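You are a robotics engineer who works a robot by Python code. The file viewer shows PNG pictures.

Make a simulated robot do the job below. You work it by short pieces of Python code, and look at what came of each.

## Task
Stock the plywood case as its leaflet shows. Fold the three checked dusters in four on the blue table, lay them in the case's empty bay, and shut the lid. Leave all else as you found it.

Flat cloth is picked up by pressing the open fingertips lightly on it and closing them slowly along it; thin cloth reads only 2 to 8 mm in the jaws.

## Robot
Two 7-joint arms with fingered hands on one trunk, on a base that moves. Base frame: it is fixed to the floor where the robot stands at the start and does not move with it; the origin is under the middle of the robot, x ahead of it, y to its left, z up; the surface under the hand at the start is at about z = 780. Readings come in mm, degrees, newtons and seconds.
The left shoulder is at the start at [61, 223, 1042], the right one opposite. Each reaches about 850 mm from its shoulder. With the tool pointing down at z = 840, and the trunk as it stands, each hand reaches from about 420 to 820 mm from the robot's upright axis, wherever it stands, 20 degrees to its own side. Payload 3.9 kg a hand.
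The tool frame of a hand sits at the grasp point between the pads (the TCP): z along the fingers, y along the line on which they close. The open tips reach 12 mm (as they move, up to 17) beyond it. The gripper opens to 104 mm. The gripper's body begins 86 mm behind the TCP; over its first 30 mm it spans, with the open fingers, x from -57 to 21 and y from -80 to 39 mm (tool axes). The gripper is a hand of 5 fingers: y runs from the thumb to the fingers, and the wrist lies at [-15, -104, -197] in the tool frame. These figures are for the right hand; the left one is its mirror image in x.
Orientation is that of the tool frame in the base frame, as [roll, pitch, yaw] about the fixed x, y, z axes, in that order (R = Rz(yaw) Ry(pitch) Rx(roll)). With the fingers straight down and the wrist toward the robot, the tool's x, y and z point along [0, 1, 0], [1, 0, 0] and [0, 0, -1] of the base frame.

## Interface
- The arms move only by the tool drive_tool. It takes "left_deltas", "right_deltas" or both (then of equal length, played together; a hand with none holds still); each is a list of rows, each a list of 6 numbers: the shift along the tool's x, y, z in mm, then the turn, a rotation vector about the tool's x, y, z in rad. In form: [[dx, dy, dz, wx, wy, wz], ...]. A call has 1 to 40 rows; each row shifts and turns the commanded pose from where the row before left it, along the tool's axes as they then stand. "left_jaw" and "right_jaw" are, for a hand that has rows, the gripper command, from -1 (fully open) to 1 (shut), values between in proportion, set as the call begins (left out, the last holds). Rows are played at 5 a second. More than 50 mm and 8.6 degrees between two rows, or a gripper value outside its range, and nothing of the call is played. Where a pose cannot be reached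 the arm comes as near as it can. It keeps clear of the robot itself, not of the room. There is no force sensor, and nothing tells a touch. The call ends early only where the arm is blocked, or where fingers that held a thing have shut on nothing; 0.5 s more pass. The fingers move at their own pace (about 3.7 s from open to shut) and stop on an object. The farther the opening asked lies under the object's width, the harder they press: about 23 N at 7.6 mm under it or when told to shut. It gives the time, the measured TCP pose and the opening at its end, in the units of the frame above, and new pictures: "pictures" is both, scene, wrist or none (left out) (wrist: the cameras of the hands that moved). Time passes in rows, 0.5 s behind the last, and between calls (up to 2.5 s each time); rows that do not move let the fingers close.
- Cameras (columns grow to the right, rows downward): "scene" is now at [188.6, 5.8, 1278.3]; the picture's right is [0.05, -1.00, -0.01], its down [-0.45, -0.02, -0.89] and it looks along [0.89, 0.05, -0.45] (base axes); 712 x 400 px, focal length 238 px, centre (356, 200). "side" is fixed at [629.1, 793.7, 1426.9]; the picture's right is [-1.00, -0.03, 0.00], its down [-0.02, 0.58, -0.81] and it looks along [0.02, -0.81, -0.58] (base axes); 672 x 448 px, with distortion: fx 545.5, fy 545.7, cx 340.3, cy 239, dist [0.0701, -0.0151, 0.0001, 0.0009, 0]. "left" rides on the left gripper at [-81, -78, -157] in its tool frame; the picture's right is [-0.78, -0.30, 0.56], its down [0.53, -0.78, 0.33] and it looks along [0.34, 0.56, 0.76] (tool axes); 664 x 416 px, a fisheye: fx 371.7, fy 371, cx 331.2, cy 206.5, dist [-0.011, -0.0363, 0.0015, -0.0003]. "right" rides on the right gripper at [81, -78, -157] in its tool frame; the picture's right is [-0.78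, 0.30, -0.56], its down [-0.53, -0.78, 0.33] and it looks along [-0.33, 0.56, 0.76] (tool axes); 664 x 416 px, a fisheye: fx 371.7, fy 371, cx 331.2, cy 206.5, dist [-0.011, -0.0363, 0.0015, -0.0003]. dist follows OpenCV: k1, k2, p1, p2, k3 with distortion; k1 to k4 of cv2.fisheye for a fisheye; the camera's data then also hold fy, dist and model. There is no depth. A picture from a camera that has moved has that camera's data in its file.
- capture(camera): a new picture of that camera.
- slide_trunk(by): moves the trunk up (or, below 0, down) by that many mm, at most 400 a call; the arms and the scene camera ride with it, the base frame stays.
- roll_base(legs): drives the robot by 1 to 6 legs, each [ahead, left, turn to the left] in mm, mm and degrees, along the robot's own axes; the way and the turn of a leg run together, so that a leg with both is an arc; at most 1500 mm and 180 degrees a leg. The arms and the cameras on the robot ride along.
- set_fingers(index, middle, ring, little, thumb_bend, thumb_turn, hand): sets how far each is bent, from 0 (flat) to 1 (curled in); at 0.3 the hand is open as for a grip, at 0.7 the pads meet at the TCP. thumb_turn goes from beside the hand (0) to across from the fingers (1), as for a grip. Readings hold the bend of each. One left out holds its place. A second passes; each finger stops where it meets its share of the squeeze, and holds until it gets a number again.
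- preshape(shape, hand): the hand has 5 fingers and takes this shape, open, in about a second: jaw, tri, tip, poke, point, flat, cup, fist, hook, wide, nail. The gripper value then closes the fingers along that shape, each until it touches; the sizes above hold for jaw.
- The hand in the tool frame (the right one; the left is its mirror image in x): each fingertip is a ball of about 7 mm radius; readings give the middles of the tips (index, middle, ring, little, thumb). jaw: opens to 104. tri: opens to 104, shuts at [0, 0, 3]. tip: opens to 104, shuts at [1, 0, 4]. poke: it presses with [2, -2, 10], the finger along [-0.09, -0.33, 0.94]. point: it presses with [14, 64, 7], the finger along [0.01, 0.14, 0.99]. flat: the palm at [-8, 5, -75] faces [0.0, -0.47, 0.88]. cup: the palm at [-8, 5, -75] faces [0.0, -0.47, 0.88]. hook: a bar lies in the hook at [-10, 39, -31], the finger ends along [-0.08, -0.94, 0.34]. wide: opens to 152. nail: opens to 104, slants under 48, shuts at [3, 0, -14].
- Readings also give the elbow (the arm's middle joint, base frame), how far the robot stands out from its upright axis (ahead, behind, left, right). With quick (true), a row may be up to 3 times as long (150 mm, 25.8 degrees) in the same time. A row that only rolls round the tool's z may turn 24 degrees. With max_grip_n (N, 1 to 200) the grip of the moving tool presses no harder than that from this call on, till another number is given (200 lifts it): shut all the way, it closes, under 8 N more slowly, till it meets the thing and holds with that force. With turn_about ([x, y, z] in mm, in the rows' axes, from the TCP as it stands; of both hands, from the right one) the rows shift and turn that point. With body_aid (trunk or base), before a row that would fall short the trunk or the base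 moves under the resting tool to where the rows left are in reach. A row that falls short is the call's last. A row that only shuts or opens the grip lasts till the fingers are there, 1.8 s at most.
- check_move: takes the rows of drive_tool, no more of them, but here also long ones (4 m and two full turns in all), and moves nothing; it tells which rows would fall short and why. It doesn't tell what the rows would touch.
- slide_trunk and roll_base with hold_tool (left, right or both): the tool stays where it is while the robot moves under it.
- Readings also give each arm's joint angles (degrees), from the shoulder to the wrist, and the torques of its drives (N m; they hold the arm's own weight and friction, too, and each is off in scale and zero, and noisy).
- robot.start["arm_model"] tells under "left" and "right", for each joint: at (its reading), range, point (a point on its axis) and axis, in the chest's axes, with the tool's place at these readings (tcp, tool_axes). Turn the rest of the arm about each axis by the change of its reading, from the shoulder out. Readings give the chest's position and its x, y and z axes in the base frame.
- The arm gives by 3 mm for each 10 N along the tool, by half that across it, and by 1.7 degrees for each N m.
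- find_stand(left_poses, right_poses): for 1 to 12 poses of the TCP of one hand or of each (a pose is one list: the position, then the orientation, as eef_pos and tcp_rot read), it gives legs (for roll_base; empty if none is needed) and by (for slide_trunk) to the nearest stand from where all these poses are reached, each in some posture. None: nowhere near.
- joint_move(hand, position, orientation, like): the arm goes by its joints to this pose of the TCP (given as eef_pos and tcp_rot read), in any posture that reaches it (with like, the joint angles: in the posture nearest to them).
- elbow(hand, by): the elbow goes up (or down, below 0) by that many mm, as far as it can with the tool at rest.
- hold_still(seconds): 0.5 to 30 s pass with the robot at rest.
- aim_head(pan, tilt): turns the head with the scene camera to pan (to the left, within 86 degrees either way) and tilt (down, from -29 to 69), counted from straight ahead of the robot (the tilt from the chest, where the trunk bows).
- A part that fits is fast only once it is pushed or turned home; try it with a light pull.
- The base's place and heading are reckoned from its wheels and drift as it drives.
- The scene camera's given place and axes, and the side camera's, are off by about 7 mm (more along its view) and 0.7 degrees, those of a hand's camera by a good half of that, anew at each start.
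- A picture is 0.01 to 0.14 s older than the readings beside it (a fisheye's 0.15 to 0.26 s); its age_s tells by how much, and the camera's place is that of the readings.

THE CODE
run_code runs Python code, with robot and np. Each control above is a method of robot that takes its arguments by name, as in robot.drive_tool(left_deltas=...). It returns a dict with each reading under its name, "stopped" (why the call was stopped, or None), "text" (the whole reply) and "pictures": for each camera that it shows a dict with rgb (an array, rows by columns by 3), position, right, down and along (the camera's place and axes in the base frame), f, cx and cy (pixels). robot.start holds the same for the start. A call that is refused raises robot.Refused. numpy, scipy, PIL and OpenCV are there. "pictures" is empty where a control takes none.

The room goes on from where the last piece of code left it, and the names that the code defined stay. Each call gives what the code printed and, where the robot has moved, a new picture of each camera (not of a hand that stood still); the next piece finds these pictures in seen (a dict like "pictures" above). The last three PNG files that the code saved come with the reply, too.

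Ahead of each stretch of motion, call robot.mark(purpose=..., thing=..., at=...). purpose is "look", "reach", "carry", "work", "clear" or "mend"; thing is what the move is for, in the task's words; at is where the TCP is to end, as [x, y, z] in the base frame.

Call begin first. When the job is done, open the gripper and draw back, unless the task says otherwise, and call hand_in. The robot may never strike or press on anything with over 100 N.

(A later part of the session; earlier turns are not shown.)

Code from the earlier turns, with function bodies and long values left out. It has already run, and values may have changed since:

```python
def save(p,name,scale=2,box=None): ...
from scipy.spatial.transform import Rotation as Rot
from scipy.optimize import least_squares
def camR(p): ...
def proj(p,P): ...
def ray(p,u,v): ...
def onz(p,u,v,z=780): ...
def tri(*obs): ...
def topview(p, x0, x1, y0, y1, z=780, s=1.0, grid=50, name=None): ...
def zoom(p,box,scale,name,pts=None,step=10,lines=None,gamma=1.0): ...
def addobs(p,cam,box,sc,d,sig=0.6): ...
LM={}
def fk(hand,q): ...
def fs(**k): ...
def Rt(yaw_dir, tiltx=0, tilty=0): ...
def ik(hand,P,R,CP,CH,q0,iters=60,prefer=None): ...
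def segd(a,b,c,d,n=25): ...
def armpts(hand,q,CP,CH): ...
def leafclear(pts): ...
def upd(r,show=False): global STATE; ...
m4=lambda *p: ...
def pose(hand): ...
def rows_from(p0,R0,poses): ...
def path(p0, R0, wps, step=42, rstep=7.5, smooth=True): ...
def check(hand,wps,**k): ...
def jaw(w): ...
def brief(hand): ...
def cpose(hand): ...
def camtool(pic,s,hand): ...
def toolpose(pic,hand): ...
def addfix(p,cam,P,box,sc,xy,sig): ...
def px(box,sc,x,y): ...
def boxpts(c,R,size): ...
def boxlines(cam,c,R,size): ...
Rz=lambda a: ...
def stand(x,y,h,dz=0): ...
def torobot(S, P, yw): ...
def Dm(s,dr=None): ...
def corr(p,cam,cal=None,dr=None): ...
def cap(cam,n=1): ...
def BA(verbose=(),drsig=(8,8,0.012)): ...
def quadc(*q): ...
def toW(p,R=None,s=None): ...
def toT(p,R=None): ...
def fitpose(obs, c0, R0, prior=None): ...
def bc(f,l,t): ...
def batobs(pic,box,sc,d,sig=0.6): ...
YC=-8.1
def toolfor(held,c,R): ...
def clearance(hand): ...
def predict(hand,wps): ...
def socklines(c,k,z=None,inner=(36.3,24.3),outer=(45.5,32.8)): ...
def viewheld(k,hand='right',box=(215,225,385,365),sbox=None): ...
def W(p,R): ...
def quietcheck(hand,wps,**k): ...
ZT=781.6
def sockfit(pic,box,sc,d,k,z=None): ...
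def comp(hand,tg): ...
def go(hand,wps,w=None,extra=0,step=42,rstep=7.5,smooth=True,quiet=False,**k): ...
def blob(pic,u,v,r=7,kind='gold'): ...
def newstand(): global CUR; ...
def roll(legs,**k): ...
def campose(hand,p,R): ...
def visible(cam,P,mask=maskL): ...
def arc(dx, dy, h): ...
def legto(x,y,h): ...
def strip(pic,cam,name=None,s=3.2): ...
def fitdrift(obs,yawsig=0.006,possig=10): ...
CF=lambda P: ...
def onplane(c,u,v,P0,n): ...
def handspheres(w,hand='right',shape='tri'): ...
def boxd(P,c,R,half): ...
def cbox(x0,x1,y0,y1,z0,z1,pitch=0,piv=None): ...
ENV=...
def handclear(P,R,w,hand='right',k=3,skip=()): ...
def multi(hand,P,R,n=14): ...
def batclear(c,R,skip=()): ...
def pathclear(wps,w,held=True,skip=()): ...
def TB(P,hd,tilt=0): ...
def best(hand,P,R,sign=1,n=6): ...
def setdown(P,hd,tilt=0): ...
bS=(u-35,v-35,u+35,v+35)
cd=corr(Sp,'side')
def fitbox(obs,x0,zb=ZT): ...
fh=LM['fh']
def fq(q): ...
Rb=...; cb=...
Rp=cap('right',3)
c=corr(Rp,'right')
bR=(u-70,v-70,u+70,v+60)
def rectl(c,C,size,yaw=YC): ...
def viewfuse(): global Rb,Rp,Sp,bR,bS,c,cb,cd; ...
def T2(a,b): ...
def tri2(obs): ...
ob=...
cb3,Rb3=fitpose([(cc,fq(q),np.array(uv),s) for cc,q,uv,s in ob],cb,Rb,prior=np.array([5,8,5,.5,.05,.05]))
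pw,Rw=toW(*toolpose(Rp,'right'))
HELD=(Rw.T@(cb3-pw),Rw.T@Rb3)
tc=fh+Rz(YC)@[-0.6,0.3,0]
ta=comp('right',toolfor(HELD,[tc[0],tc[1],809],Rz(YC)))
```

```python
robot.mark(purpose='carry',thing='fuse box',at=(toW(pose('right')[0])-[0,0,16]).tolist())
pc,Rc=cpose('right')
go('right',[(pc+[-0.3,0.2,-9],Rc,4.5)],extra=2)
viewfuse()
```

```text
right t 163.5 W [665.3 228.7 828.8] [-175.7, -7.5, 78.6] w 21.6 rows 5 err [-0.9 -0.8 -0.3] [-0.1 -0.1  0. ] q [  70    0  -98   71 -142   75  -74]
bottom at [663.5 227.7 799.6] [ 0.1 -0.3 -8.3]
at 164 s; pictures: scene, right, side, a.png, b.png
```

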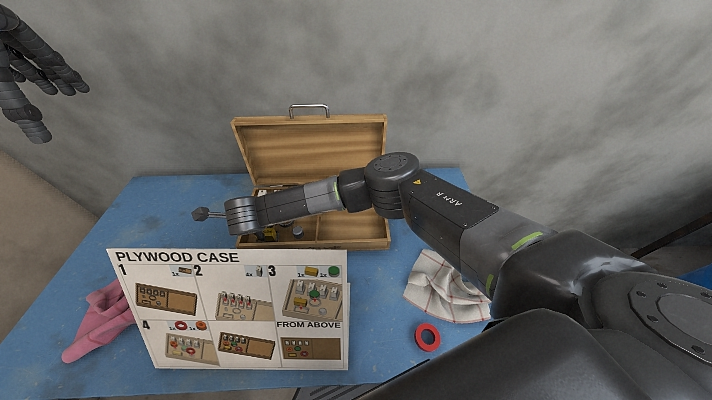

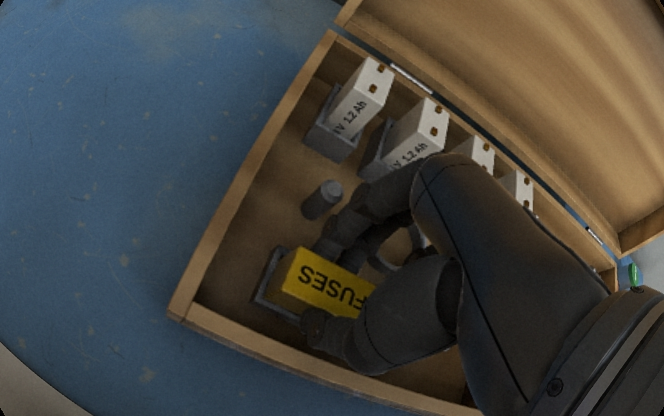

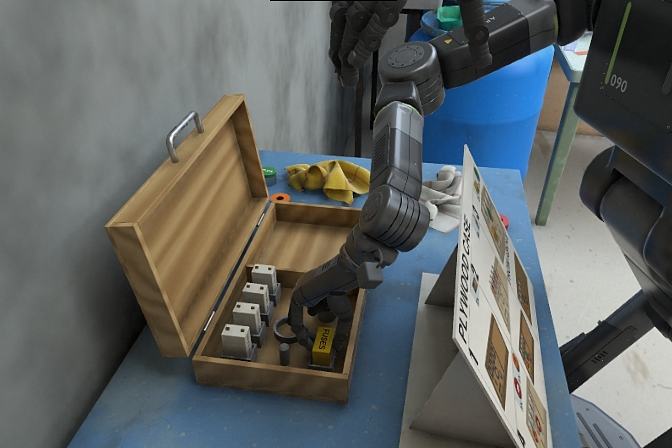

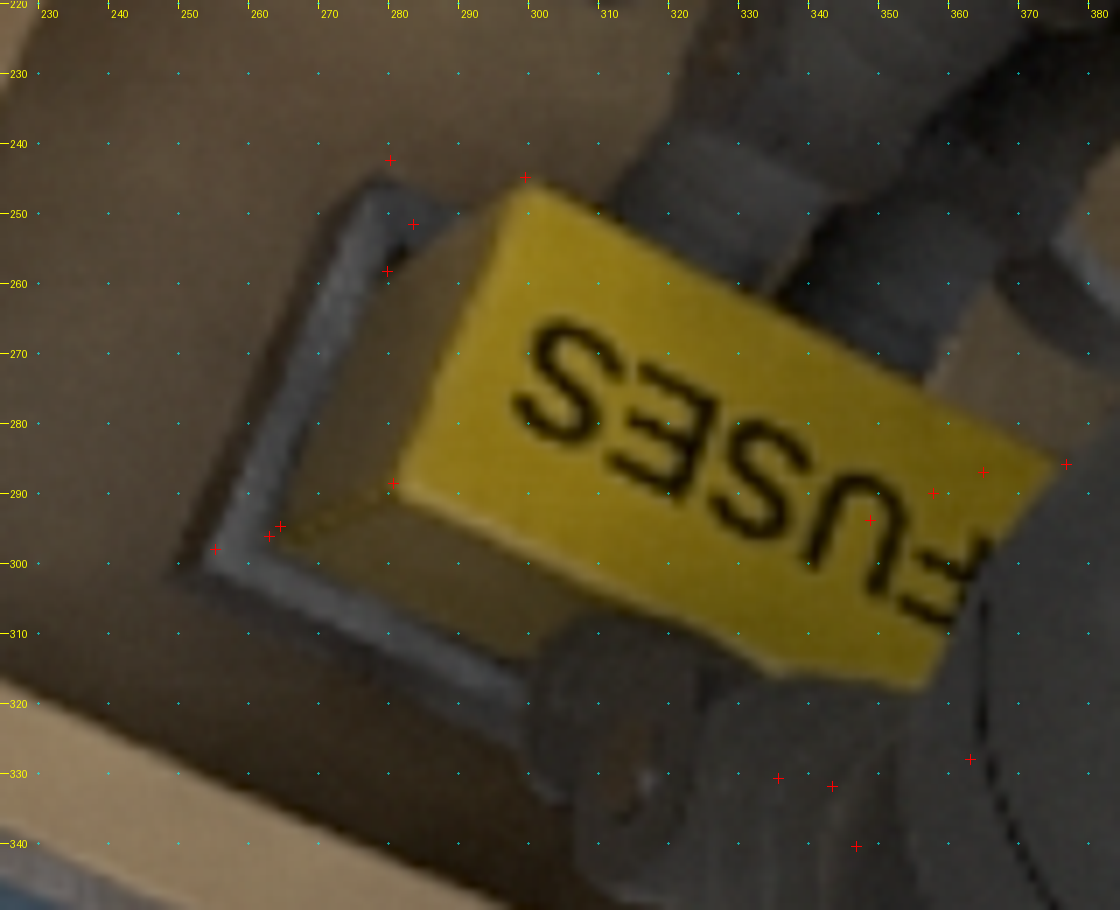

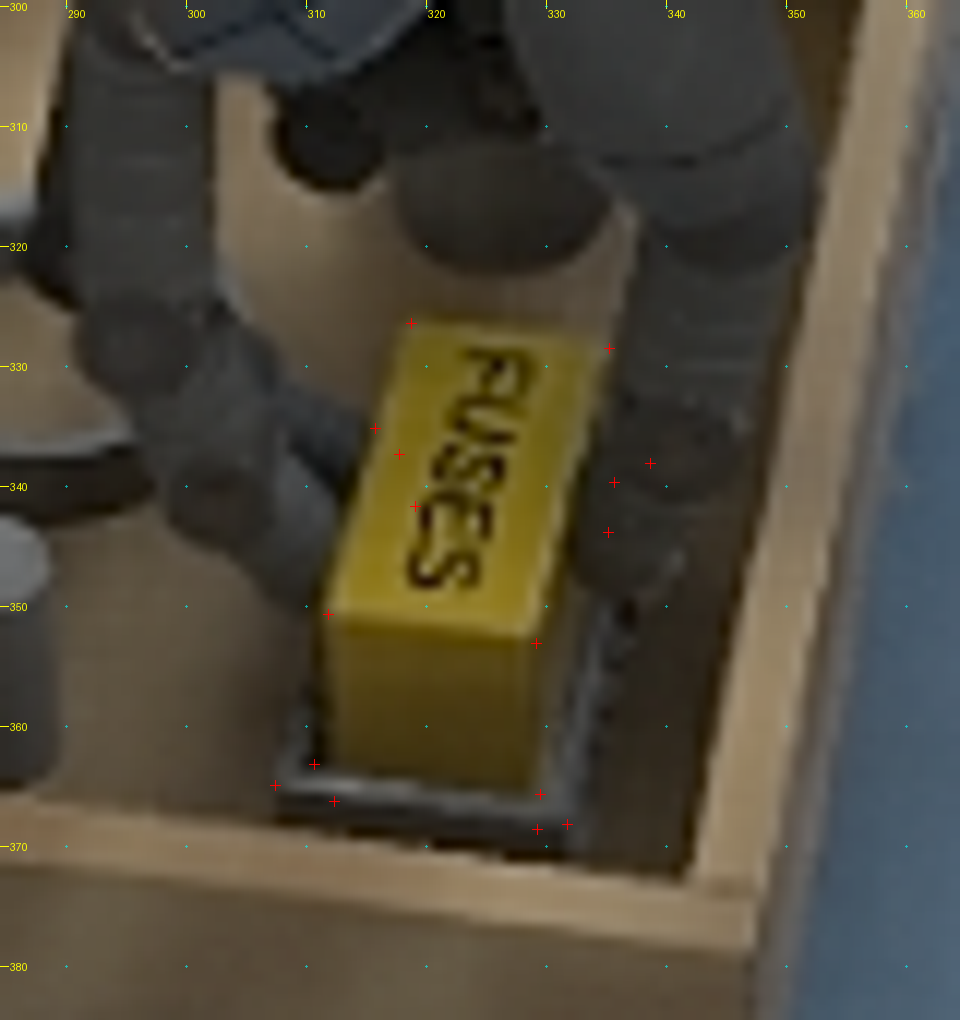

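```python
pc,Rc=cpose('right')
go('right',[(pc+[0.8,-0.2,-6],Rc,4)],extra=0)
robot.mark(purpose='clear',thing='fuse box',at=(toW(pc)+[0,0,50]).tolist())
pc,Rc=cpose('right')
go('right',[(pc+[1.5,-0.2,0],Rc)],w=31,extra=1)
ENV['fuse']=(np.array([fh[0]-0.5,fh[1],809.6]),Rz(YC),np.array([12.7,24.7,16.5]))
ring=LM['ring']
for yaw in(20,30,40,50,60,70):
  for tx,ty in((0,0),(0,10),(-8,0),(-8,10)):
    R=Rt(yaw,tx,ty);P=np.array([ring[0],ring[1],823-8])-R@[0,0,3.5]
    print(yaw,tx,ty,handclear(P,R,45,k=3,skip=('floor',)),best('right',P,R))
```

```text
right t 164.6 W [665.9 228.7 822.9] [-175.7, -7.5, 78.6] w 21.6 rows 2 err [-1.1 -0.6 -0.2] [-0.1 -0.1  0. ] q [  70    0  -98   70 -142   74  -74]
right t 165.4 W [667.6 228.9 823.2] [-175.7, -7.5, 78.6] w 28.6 rows 2 err [-0.9 -0.3  0.1] [-0.1 -0.1  0. ] q [  70    0  -98   70 -142   74  -74]
20 0 0 [('b2', -10.0), ('b3', 0.3), ('peg', 9.8)] (30, [82, 8, -117, 72, -133, 48, -95])
20 0 10 [('b2', -10.6), ('b3', -3.8), ('peg', 8.6)] (30, [81, 13, -117, 74, -134, 38, -91])
20 -8 0 [('b2', -7.4), ('peg', 6.5), ('b3', 6.8)] (15, [88, 4, -132, 77, -145, 45, -71])
20 -8 10 [('b2', -6.2), ('b3', 2.3), ('peg', 5.3)] (12, [85, 11, -127, 79, -152, 39, -66])
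30 0 0 [('b2', -12.6), ('b3', -1.1), ('peg', 7.8)] (26, [84, 9, -121, 72, -130, 39, -104])
30 0 10 [('b2', -13.2), ('b3', -7.6), ('peg', 7.7)] (32, [69, 17, -94, 72, -132, 41, -122])
30 -8 0 [('b2', -8.2), ('peg', 3.6), ('b3', 4.4)] (15, [88, 7, -131, 78, -149, 37, -77])
30 -8 10 [('b2', -8.9), ('b3', -2.7), ('peg', 3.5)] (14, [66, 20, -94, 77, -150, 39, -108])
40 0 0 [('b2', -7.9), ('b3', 0.5), ('peg', 8.9)] (32, [71, 15, -98, 71, -132, 43, -132])
40 0 10 [('b2', -12.5), ('b3', -7.6), ('peg', 9.9)] (32, [71, 17, -98, 68, -118, 34, -140])
40 -8 0 [('b2', -4.2), ('b3', 3.2), ('peg', 5.3)] (16, [83, 13, -122, 77, -148, 31, -96])
40 -8 10 [('b2', -9.6), ('b3', -6.1), ('peg', 6.3)] (26, [69, 21, -99, 74, -138, 29, -123])
50 0 0 [('b2', -1.9), ('b3', 0.5), ('peg', 12.8)] (25, [74, 15, -103, 69, -120, 35, -147])
50 0 10 [('b3', -7.6), ('b2', -7.2), ('peg', 14.4)] (9, [74, 16, -102, 64, -98, 30, -163])
50 -8 0 [('b2', 1.0), ('b3', 2.2), ('peg', 10.2)] (27, [73, 19, -104, 74, -137, 28, -132])
50 -8 10 [('b3', -6.1), ('b2', -5.2), ('peg', 11.7)] (29, [76, 19, -110, 70, -113, 17, -143])
60 0 0 [('b2', -0.2), ('b3', 3.7), ('pin', 9.4)] (4, [90, 7, -134, 65, -78, 13, -168])
60 0 10 [('b3', -3.8), ('b2', -2.0), ('pin', 11.8)] None
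60 -8 0 [('b3', 2.1), ('b2', 6.1), ('pin', 11.7)] (22, [80, 17, -117, 71, -114, 15, -150])
60 -8 10 [('b3', -6.1), ('b2', 0.3), ('pin', 14.6)] None
70 0 0 [('b2', 1.0), ('pin', 5.4), ('b3', 9.8)] None
70 0 10 [('b2', -6.7), ('b3', 2.0), ('pin', 7.5)] None
70 -8 0 [('b2', 4.1), ('b3', 4.9), ('pin', 9.1)] None
70 -8 10 [('b3', -1.8), ('b2', -1.5), ('pin', 10.9)] None
at 165 s; pictures: scene, right, side
```

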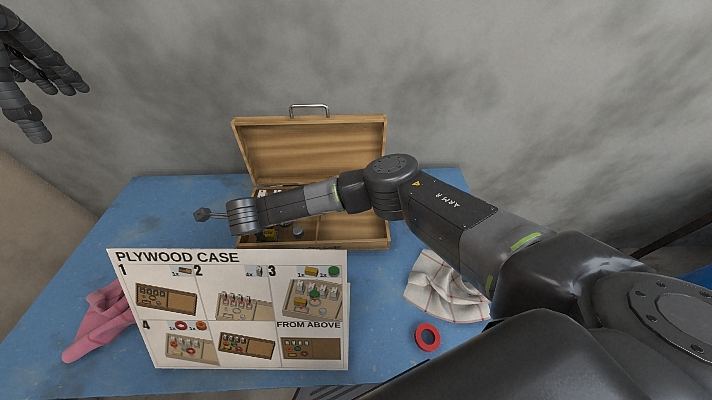

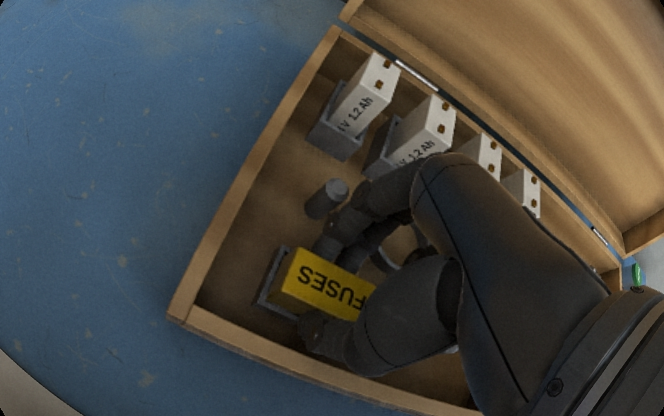

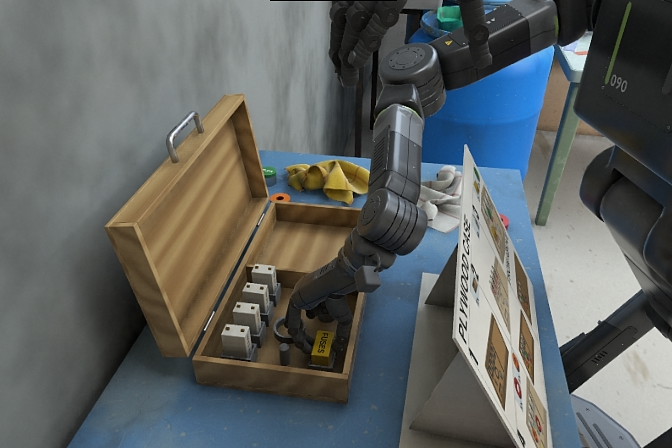

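```python
res=[]
for yaw in range(-30,91,10):
  for tx in(0,-6,-12):
    for ty in(5,0,-7,-14):
      R=Rt(yaw,tx,ty);P=np.array([ring[0],ring[1],823-9])-R@[0,0,3.5]
      h=handclear(P,R,44,k=2,skip=('floor',));res.append((h[0][1],yaw,tx,ty,h,P,R))
res.sort(key=lambda a:-a[0])
for r_ in res[:22]: print(r_[:5],best('right',r_[5],r_[6]))
print('spool')
ENV['tin2']=(np.array([ring[0],ring[1],808.]),Rz(YC),np.array([17,17,15.]))
res=[];pin=LM['pin']
for yaw in range(-30,91,10):
  for tx in(6,0,-6,-12):
    for ty in(7,0,-7,-14):
      R=Rt(yaw,tx,ty);P=np.array([pin[0],pin[1],820+8-9])-R@[0,0,3.5]
      h=handclear(P,R,44,k=2,skip=('floor','pin'));res.append((h[0][1],yaw,tx,ty,h,P,R))
res.sort(key=lambda a:-a[0])
for r_ in res[:14]: print(r_[:5],best('right',r_[5],r_[6]))
tin2=ENV.pop('tin2')
```

```text
(12.7, 90, -12, -14, [('pin', 12.7), ('b2', 16.1)]) None
(11.4, 80, -12, -7, [('b3', 11.4), ('b2', 11.5)]) None
(11.0, 80, -12, -14, [('pin', 11.0), ('b2', 17.4)]) None
(9.6, 60, -12, -14, [('pin', 9.6), ('peg', 12.6)]) (8, [72, 20, -106, 78, -156, 28, -131])
(9.6, 90, -6, -14, [('pin', 9.6), ('b2', 14.9)]) None
(9.5, 70, -12, -14, [('pin', 9.5), ('b3', 15.9)]) (18, [77, 19, -114, 75, -146, 15, -139])
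(8.8, 90, -12, -7, [('b2', 8.8), ('pin', 12.5)]) None
(8.6, 70, -12, -7, [('b3', 8.6), ('pin', 10.3)]) (22, [83, 16, -125, 71, -130, 5, -142])
(8.1, 60, -12, -7, [('b3', 8.1), ('pin', 11.3)]) (19, [74, 20, -109, 76, -145, 21, -134])
(8.1, 80, -6, -14, [('pin', 8.1), ('b2', 14.6)]) (3, [91, 8, -139, 70, -99, 0, -169])
(8.0, 50, -6, -14, [('b2', 8.0), ('peg', 8.5)]) (16, [85, 9, -126, 77, -148, 35, -108])
(7.9, 80, -6, -7, [('b2', 7.9), ('pin', 8.8)]) None
(7.7, 70, -6, -7, [('pin', 7.7), ('b2', 9.1)]) (8, [87, 12, -129, 70, -101, 9, -164])
(7.6, 50, -12, -7, [('b2', 7.6), ('peg', 8.6)]) (9, [70, 20, -102, 78, -155, 33, -124])
(7.5, 60, -6, -7, [('b3', 7.5), ('b2', 8.5)]) (28, [77, 17, -110, 73, -130, 25, -144])
(7.4, 90, -6, -7, [('b2', 7.4), ('pin', 9.6)]) None
(7.1, 60, -6, -14, [('pin', 7.1), ('b2', 13.7)]) (21, [75, 17, -107, 76, -143, 32, -139])
(7.0, 50, -12, -14, [('peg', 7.0), ('b2', 9.9)]) (3, [69, 18, -102, 80, -161, 40, -123])
(6.6, 70, -6, -14, [('pin', 6.6), ('b2', 15.7)]) (22, [80, 16, -116, 74, -132, 20, -150])
(6.5, 90, 0, -14, [('pin', 6.5), ('b2', 14.3)]) None
(6.4, 90, 0, -7, [('pin', 6.4), ('b2', 6.7)]) None
(6.2, 50, 0, -14, [('b2', 6.2), ('peg', 10.0)]) (24, [73, 12, -103, 73, -140, 46, -136])
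spool
(4.0, 40, -12, 0, [('left', 4.0), ('fuse', 7.8)]) (12, [80, 5, -119, 69, -152, 32, -94])
(3.7, 40, -12, 7, [('b1', 3.7), ('left', 5.9)]) (15, [68, 11, -98, 68, -149, 32, -115])
(3.5, 30, -6, -7, [('left', 3.5), ('fuse', 3.8)]) (21, [80, -2, -118, 63, -139, 47, -101])
(3.2, 50, -12, 7, [('left', 3.2), ('b2', 3.2)]) (32, [73, 11, -106, 64, -132, 20, -129])
(3.1, 30, -12, 0, [('fuse', 3.1), ('b1', 4.5)]) (15, [86, -1, -130, 69, -149, 38, -75])
(2.5, 30, -12, -7, [('fuse', 2.5), ('left', 5.3)]) (14, [87, -6, -133, 68, -145, 43, -79])
(2.1, 40, -12, -7, [('left', 2.1), ('fuse', 6.5)]) (13, [87, -2, -133, 69, -151, 34, -83])
(2.0, 40, -6, 0, [('left', 2.0), ('b1', 5.6)]) (24, [83, 2, -123, 65, -134, 30, -105])
(1.7, 30, -12, -14, [('fuse', 1.7), ('left', 3.4)]) (13, [78, -3, -118, 65, -151, 54, -97])
(1.5, 50, -12, 0, [('left', 1.5), ('tin2', 8.9)]) (21, [71, 10, -103, 67, -143, 27, -126])
(1.4, 60, -12, 7, [('left', 1.4), ('tin2', 1.8)]) None
(1.1, -30, -6, 7, [('fuse', 1.1), ('b2', 4.5)]) (6, [70, -17, -105, 39, -140, 78, -62])
(1.1, 30, 0, -7, [('b1', 1.1), ('left', 1.6)]) (22, [70, -1, -96, 57, -141, 56, -122])
(1.1, 30, -6, -14, [('left', 1.1), ('fuse', 2.9)]) (18, [79, -5, -118, 61, -140, 53, -105])
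at 165 s; pictures: none, as the robot has not moved
```

```python
tin=LM['tin']
Rg=Rt(-22,-6,-9);Pg=np.array([tin[0],tin[1],811.7-10])-Rg@[0,0,3.5]
pw,Rw=toW(*cpose('right'))
wps=[W(pw+[2,0,40],Rw)+(22,),W(np.array([675,150,905.]),Rt(-10,3,4)),W(np.array([705,-130,925.]),Rt(-16,-3,-3)),W(np.array([795,-290,900.]),Rg),W(Pg+[0,0,50],Rg)+(30,)]
print(pathclear(wps,31,held=False,skip=('fuse',)),pathclear(wps[:1],31,held=False,skip=('fuse',)),quietcheck('right',wps),handclear(Pg,Rg,58,skip=('tin',)));predict('right',wps)
```

```text
((10.5, 'front'), None) ((9.9, 'front'), None) every row is in reach [('yellow', -15.2), ('table', 9.3), ('wall', 14.4)]
[(True, 86), (True, 91), (True, 101), (True, 113), (True, 123), (True, 131), (True, 139), (True, 147), (True, 156), (True, 171), (True, 191), (True, 217), (True, 246), (True, 277), (True, 308), (True, 335), (True, 334), (True, 332)] [  77.   57. -104.   77. -142.   54. -101.] [ 474. -391. 1175.]
at 165 s; pictures: scene, side
```

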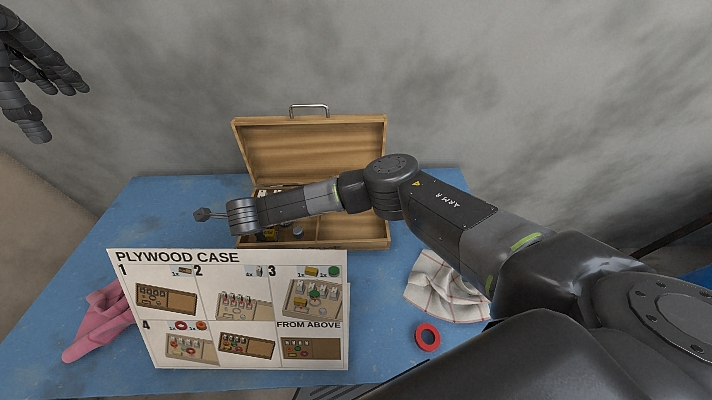

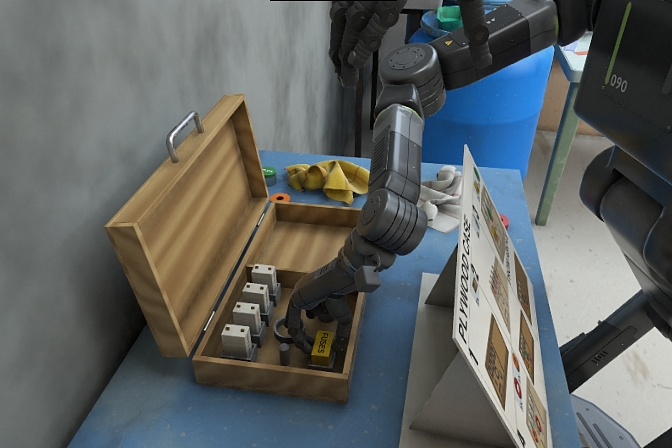

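```python
Rg=Rt(-30,-6,-9);Pg=np.array([tin[0],tin[1],811.7-10])-Rg@[0,0,3.5]
go('right',[W(pw+[2,0,40],Rw)+(22,),W(pw+[4,-12,62],Rw)])
robot.mark(purpose='reach',thing='flux tin',at=Pg.tolist())
wps=[W(np.array([678,130,910.]),Rt(-10,3,4)),W(np.array([705,-130,925.]),Rt(-18,-3,-3)),W(np.array([795,-290,900.]),Rg),W(Pg+[0,0,50],Rg)+(30,)]
go('right',wps,w=56,extra=3)
Rp=cap('right',3);c=corr(Rp,'right');Sp=cap('side',3);cd=corr(Sp,'side')
def circ(C,r,n=24): return np.array(C)+r*np.stack([np.cos(np.linspace(0,2*np.pi,n+1)),np.sin(np.linspace(0,2*np.pi,n+1)),np.zeros(n+1)],1)
u,v=proj(c,tin)[0].astype(int);bR=(u-65,v-55,u+65,v+65);print(bR)
zoom(Rp,bR,8,'a.png',gamma=0.85,lines=[proj(c,circ(tin,18.5)),proj(c,circ([tin[0],tin[1],ZT],18.5))])
zoom(Sp,(285,300,365,385),10,'b.png',gamma=0.75)
```

```text
right t 166.6 W [672.1 216.4 885.5] [-175.8, -7.5, 78.6] w 32.4 rows 3 err [-0.4 -0.8  0.4] [-0.2 -0.1  0. ] q [  76    4  -95   78 -137   80  -75]
right t 171.1 W [ 821.3 -317.7  856.1] [173.8, 8.8, 57.7] w 54.8 rows 18 err [0.1 0.1 1. ] [-0.2  0.2 -0.1] q [  76   56 -101   76 -142   62  -96]
(np.int64(213), np.int64(242), np.int64(343), np.int64(362))
at 171 s; pictures: scene, right, side, a.png, b.png
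```

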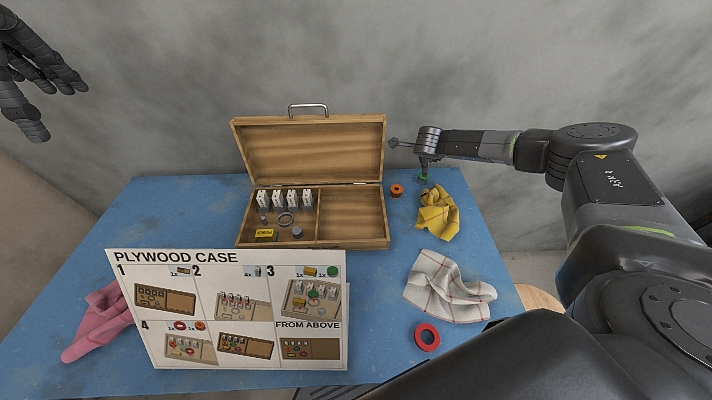

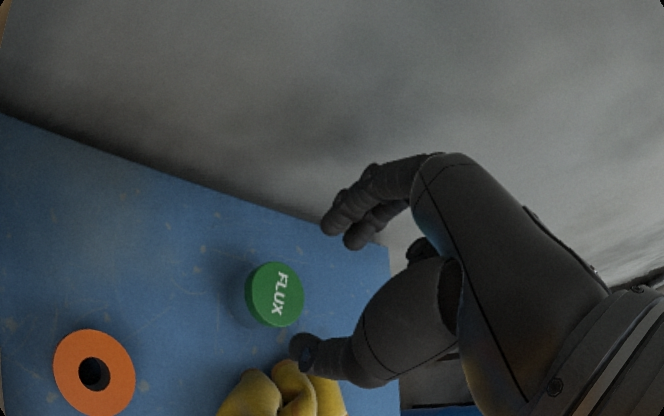

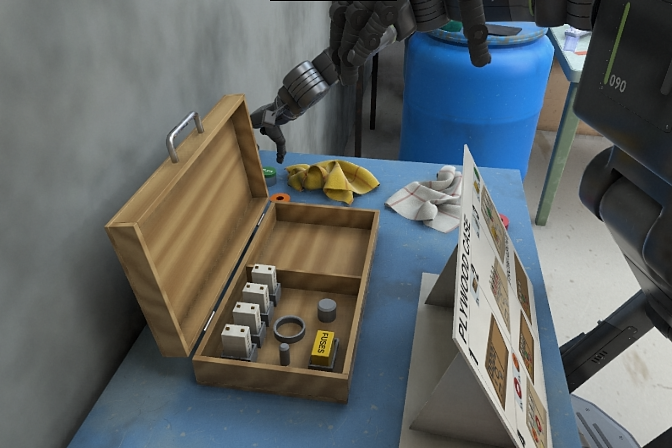

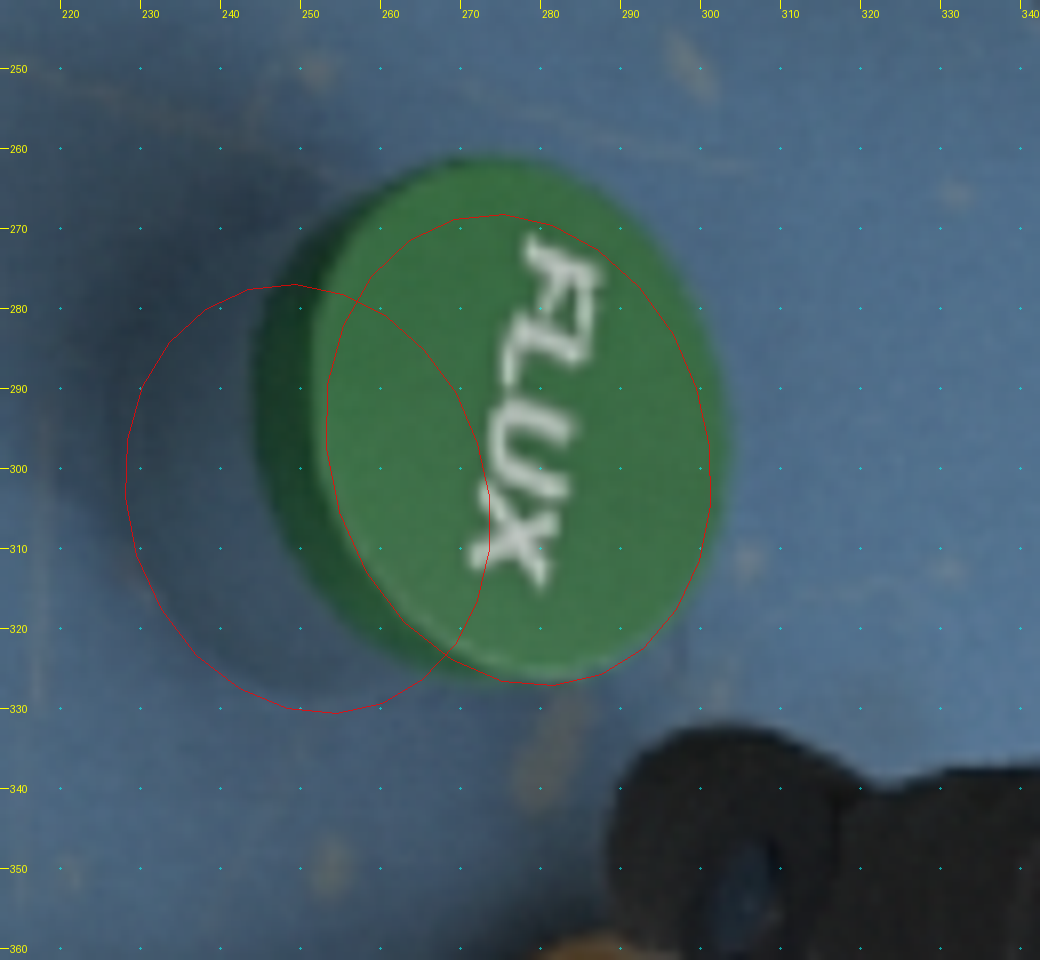

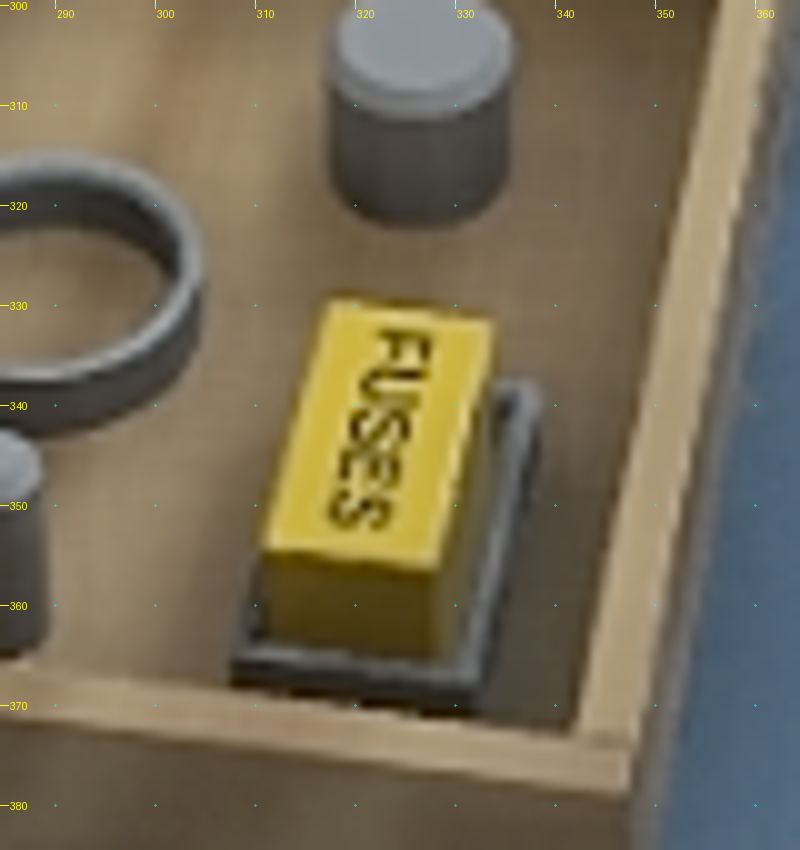

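```python
def fitcirc(cam,uvs,z):
    P=np.array([onz(cam,u,v,z) for u,v in uvs])[:,:2]
    s=least_squares(lambda x:np.linalg.norm(P-x[:2],axis=1)-x[2],[*P.mean(0),20]);return s.x.round(2),np.abs(s.fun).max().round(2)
lid=[px(bR,8,*a) for a in[(490,153),(600,190),(690,295),(733,440),(690,610),(560,683),(440,650),(345,540),(311,390),(335,270),(400,190)]]
for z in(809.6,811.6,813.6): print(z,fitcirc(c,lid,z))
zoom(Rp,bR,8,'a.png',gamma=0.5)
zoom(Rp,(40,320,150,416),9,'b.png',gamma=0.85)
zoom(Sp,(265,305,340,372),13,'c.png',gamma=0.85)
```

```text
809.6 (array([ 823.99, -320.89,   20.83]), np.float64(0.52))
811.6 (array([ 823.68, -319.33,   20.61]), np.float64(0.52))
813.6 (array([ 823.37, -317.78,   20.38]), np.float64(0.51))
at 171 s; pictures: a.png, b.png, c.png
```

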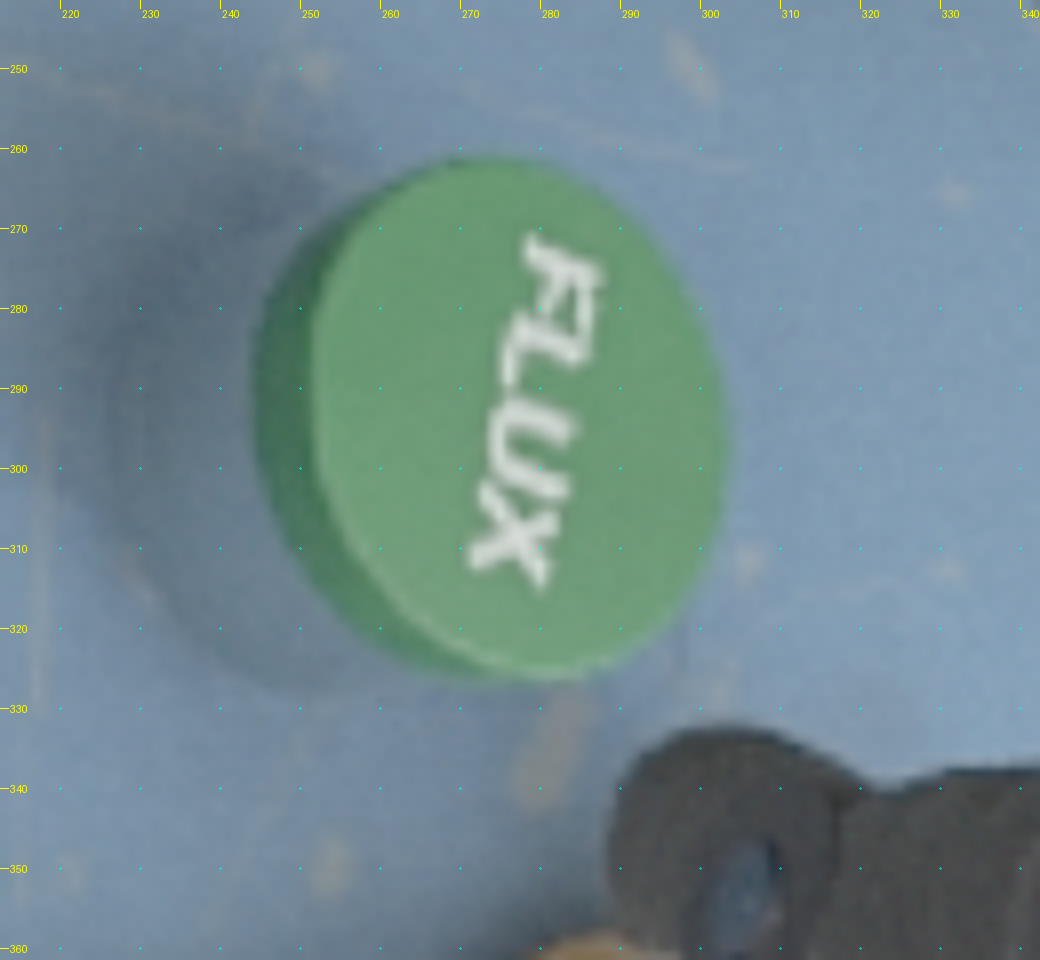

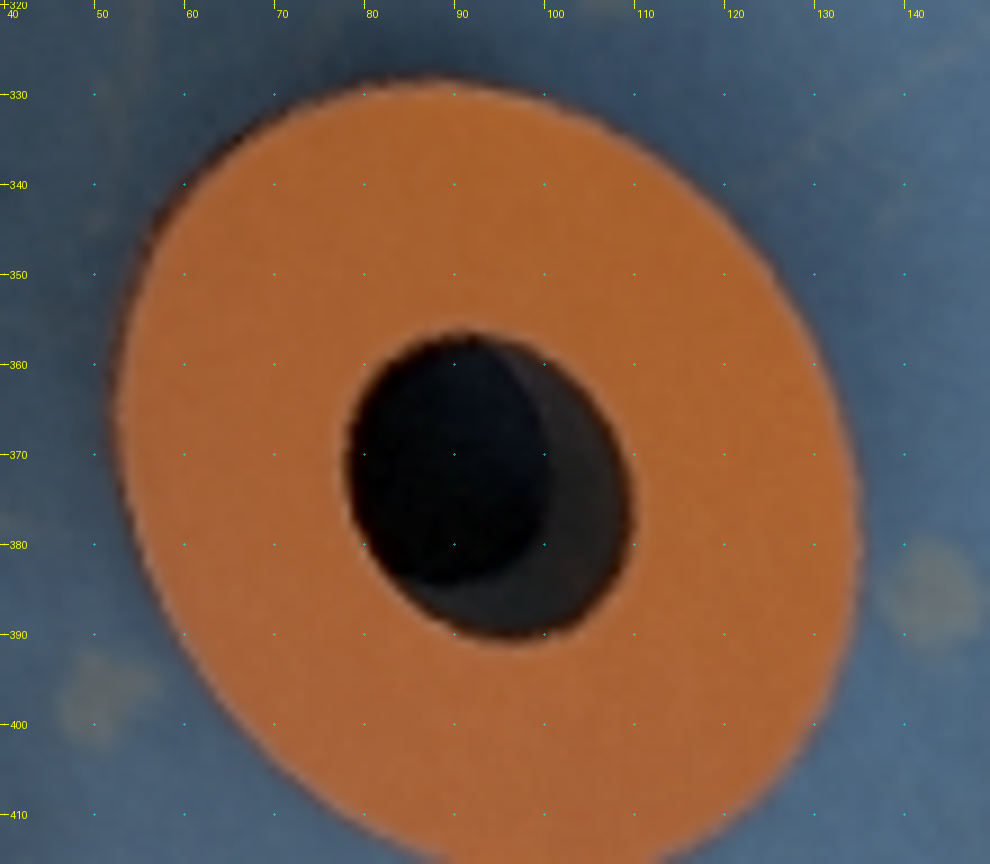

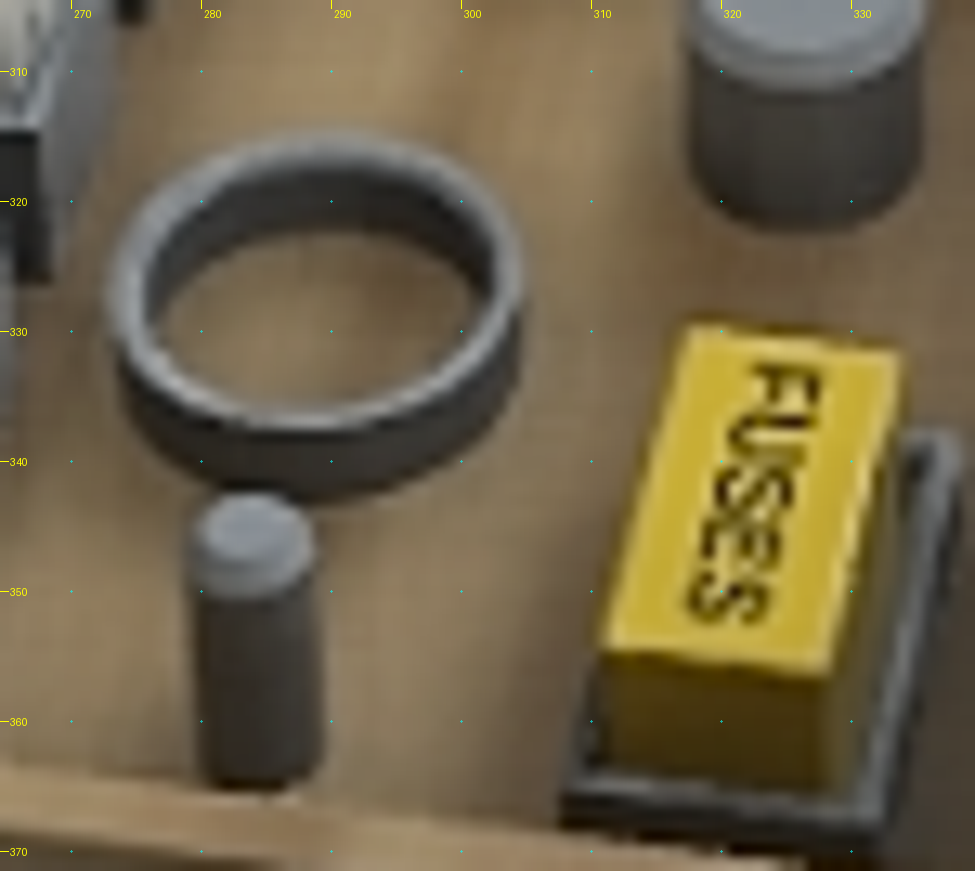

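```python
b=(265,305)
print('ring in',fitcirc(cd,[px(b,13,*a) for a in[(143,295),(190,205),(330,165),(455,205),(494,270),(440,370),(310,412),(185,372)]],805))
print('ring out',fitcirc(cd,[px(b,13,*a) for a in[(108,295),(165,185),(330,130),(480,185),(526,270),(460,385),(310,432),(160,385)]],805))
print('pin',np.linalg.norm(onz(cd,*px(b,13,190,580),818)-onz(cd,*px(b,13,318,580),818)),onz(cd,*px(b,13,250,528),828.3),'peg',np.linalg.norm(onz(cd,*px(b,13,688,80),808)-onz(cd,*px(b,13,923,80),808)))
b=(40,320)
print('spool out',fitcirc(c,[px(b,9,*a) for a in[(430,80),(650,155),(810,340),(862,540),(780,775),(330,805),(170,620),(120,420),(200,180)]],808.7))
print('spool in',fitcirc(c,[px(b,9,*a) for a in[(465,330),(580,380),(636,520),(590,620),(510,646),(400,590),(343,465),(385,365)]],808.7))
print('tin body',fitcirc(c,[px(bR,8,*a) for a in[(130,300),(100,400),(115,500),(165,600),(240,670),(330,698)]],ZT))
print('lid bottom',[fitcirc(c,[px(bR,8,*a) for a in[(310,240),(265,305),(249,400),(270,510),(330,605),(410,665),(480,685)]],z) for z in(801,803,805)])
```

```text
ring in (array([721.47, 175.27,  21.09]), np.float64(0.52))
ring out (array([721.7 , 174.1 ,  25.34]), np.float64(0.58))
pin 14.50325251252107 [721.66662589 236.73527954 828.3       ] peg 29.404442448557955
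spool out (array([ 781.08, -204.43,   21.66]), np.float64(0.12))
spool in (array([ 781.01, -204.53,    8.5 ]), np.float64(0.13))
tin body (array([ 826.03, -320.28,   22.  ]), np.float64(0.26))
lid bottom [(array([ 824.37, -320.95,   20.54]), np.float64(0.23)), (array([ 824.07, -319.47,   20.32]), np.float64(0.23)), (array([ 823.77, -317.98,   20.11]), np.float64(0.22))]
at 171 s; pictures: none, as the robot has not moved
```

```python
TH=30.;tc0=np.array([823.7,-319.3,ZT])
Pg=tc0+[0,0,TH-8.5]-Rg@[0,0,3.5]
tg=comp('right',W(Pg,Rg))
go('right',[(tg[0],tg[1],17)])
go('right',[tg],w=0,extra=3,max_grip_n=12)
Rp=cap('right',3);c=corr(Rp,'right')
u,v=proj(c,tc0+[0,0,20])[0].astype(int);bR=(u-65,v-60,u+65,v+60);print(bR)
zoom(Rp,bR,8,'a.png',gamma=0.7,lines=[proj(c,circ(tc0+[0,0,TH],20.6)),proj(c,circ(tc0,20))])
```

```text
right t 172.2 W [ 823.2 -319.   806.4] [174.2, 9.3, 57.8] w 54.8 rows 3 err [-0.4 -0.2  0.8] [-0.  -0.1 -0.3] q [  71   51 -102   69 -144   57  -94]
right t 174.2 W [ 823.1 -319.1  806.5] [174.2, 9.3, 57.7] w 34.0 rows 4 err [-0.5 -0.3  0.9] [-0.  -0.1 -0.2] q [  71   51 -102   69 -144   57  -94]
(np.int64(256), np.int64(225), np.int64(386), np.int64(345))
at 174 s; pictures: scene, right, side, a.png
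```

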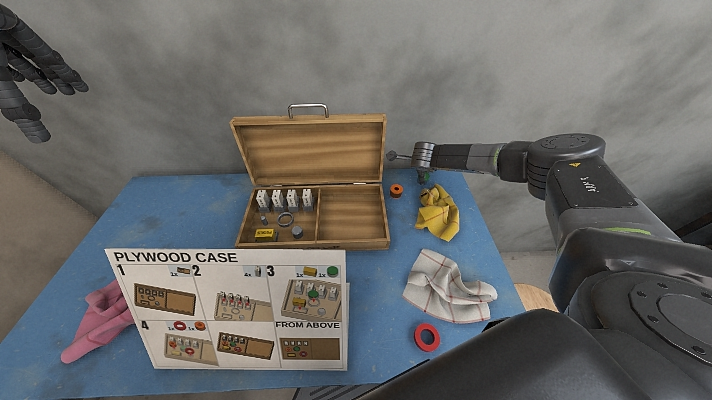

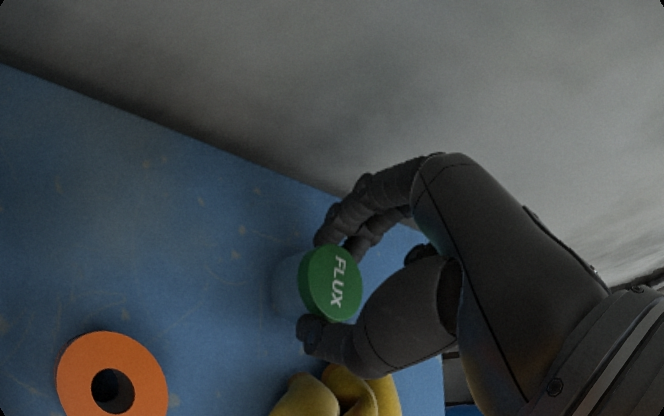

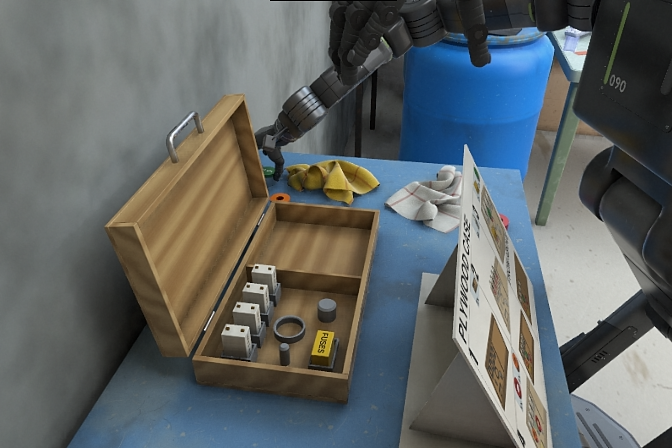

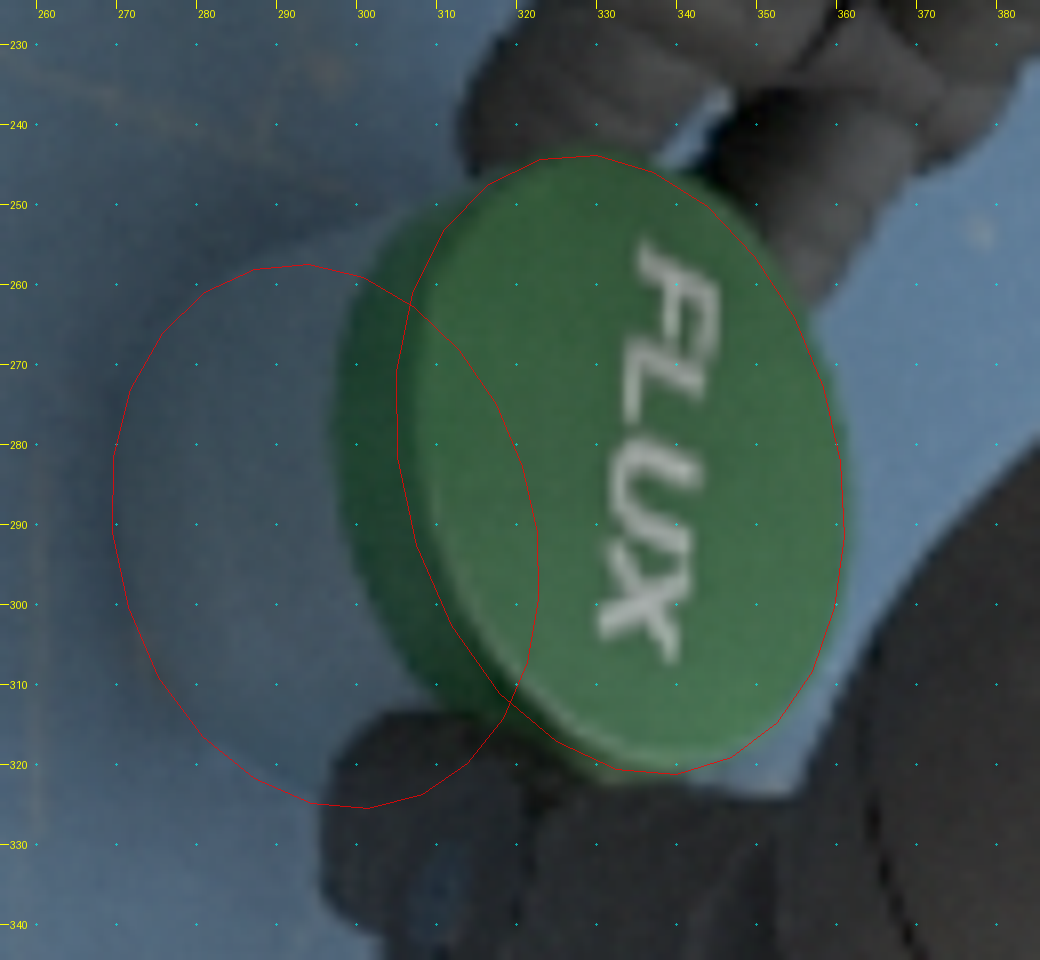

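```python
pw,Rw=toW(*toolpose(Rp,'right'));ctin=tc0+[0.2,-0.7,0]
HELD=(Rw.T@(ctin-pw),Rw.T@Rz(-30))
ENV.pop('tin')
rc=np.array([721.3,174.6,805.])
t1=toolfor(HELD,ctin+[-2,0,50],Rz(-28));t2=toolfor(HELD,[755,-265,875],Rz(-12));t3=toolfor(HELD,[700,-100,880],Rz(15));t3b=toolfor(HELD,[695,90,875],Rz(48));t4=toolfor(HELD,[rc[0]-8,rc[1]-8,852],Rz(60));t5=toolfor(HELD,[rc[0],rc[1],814],Rz(60))
wps=[t1+(25,),t2,t3,t3b,t4,t5+(14,)]
print(pathclear(wps,35,held=False,skip=('yellow','table')),quietcheck('right',wps));predict('right',wps)
print([handclear(*toW(*t),35) for t in(t2,t3,t4,t5)])
print(handclear(*toW(*toolfor(HELD,[rc[0],rc[1],793],Rz(60))),44))
```

```text
((6.6, 'lidR'), None) every row is in reach
[(True, 326), (True, 331), (True, 335), (True, 312), (True, 284), (True, 255), (True, 226), (True, 200), (True, 178), (True, 163), (True, 153), (True, 148), (True, 152), (True, 159), (True, 169), (True, 169), (True, 167), (True, 165)] [  79.   17. -109.   77. -132.   30. -143.] [ 555. -186. 1151.]
[[('yellow', 53.9), ('lidR', 85.0), ('spool', 88.0)], [('right', 58.7), ('lidR', 77.1), ('back', 85.1)], [('b2', 27.3), ('b3', 32.9), ('peg', 48.3)], [('b2', 14.0), ('pin', 21.5), ('peg', 25.6)]]
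[('pin', 8.9), ('b3', 10.2), ('b2', 10.4)]
at 174 s; pictures: scene, side
```

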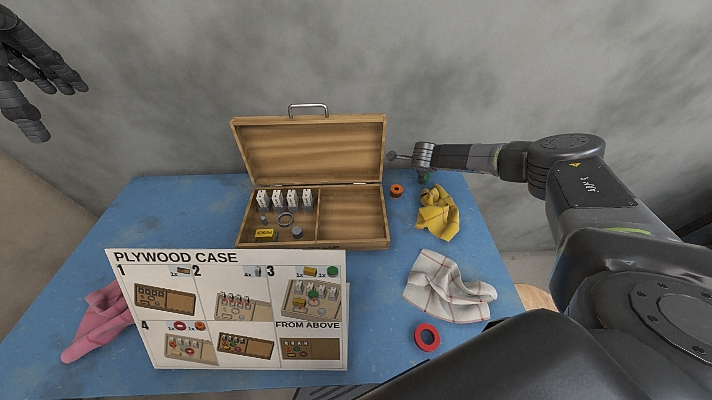

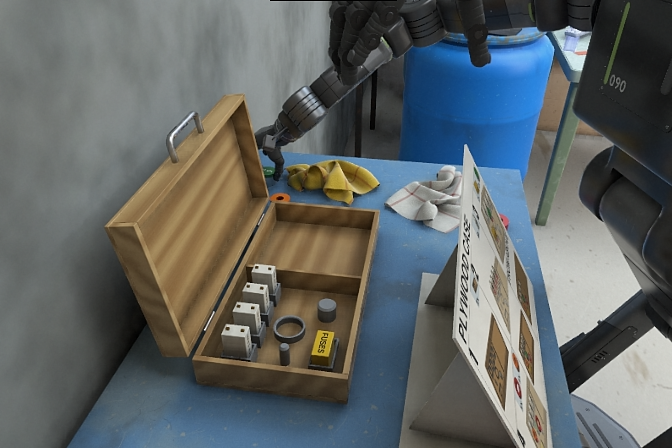

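```python
t1=toolfor(HELD,ctin+[-6,-4,55],Rz(-26));t2=toolfor(HELD,[750,-280,878],Rz(-10))
wps=[t1+(25,),t2,t3,t3b,t4,t5+(14,)]
print(pathclear(wps,35,held=False,skip=('yellow','table')))
robot.mark(purpose='carry',thing='flux tin',at=toW(toolfor(HELD,[rc[0],rc[1],793],Rz(60))[0]).tolist())
go('right',wps,extra=4)
def viewround(C,rin,rout,r,H,box=(235,215,385,355),sb=None,gamma=0.65):
    global Rp,Sp,c,cd,bR,bS,cb,Rb
    Rp=cap('right',3);Sp=cap('side',3);c=corr(Rp,'right');cd=corr(Sp,'side')
    pw,Rw=toW(*toolpose(Rp,'right'));cb=pw+Rw@HELD[0];Rb=Rw@HELD[1];print('bottom at',cb.round(1),Rot.from_matrix(Rb).as_euler('xyz',degrees=True).round(1))
    Ls=[circ([0,0,0],r)@Rb.T+cb,circ([0,0,H],r)@Rb.T+cb,circ(C,rin),circ(C,rout)];bR=box
    zoom(Rp,bR,7,'a.png',gamma=gamma,pts=np.concatenate([proj(c,l[::2]) for l in Ls]))
    u,v=proj(cd,C)[0].astype(int);bS=sb or (u-38,v-50,u+38,v+26);print(bS);zoom(Sp,bS,12,'b.png',gamma=gamma,pts=np.concatenate([proj(cd,l[::2]) for l in Ls]))
viewround(rc,21.4,25.2,20.3,30)
```

```text
((10.6, 'lidR'), None)
right t 179.6 W [719.6 174.2 838.7] [174.4, 9.4, 147.7] w 34.0 rows 23 err [-0.7  0.  -0.1] [ 0.2 -0.1 -0. ] q [  80   18 -110   78 -133   30 -142]
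bottom at [720.2 174.1 813.5] [ 0.   0.3 60. ]
(np.int64(251), np.int64(276), np.int64(327), np.int64(352))
at 180 s; pictures: scene, right, side, a.png, b.png
```

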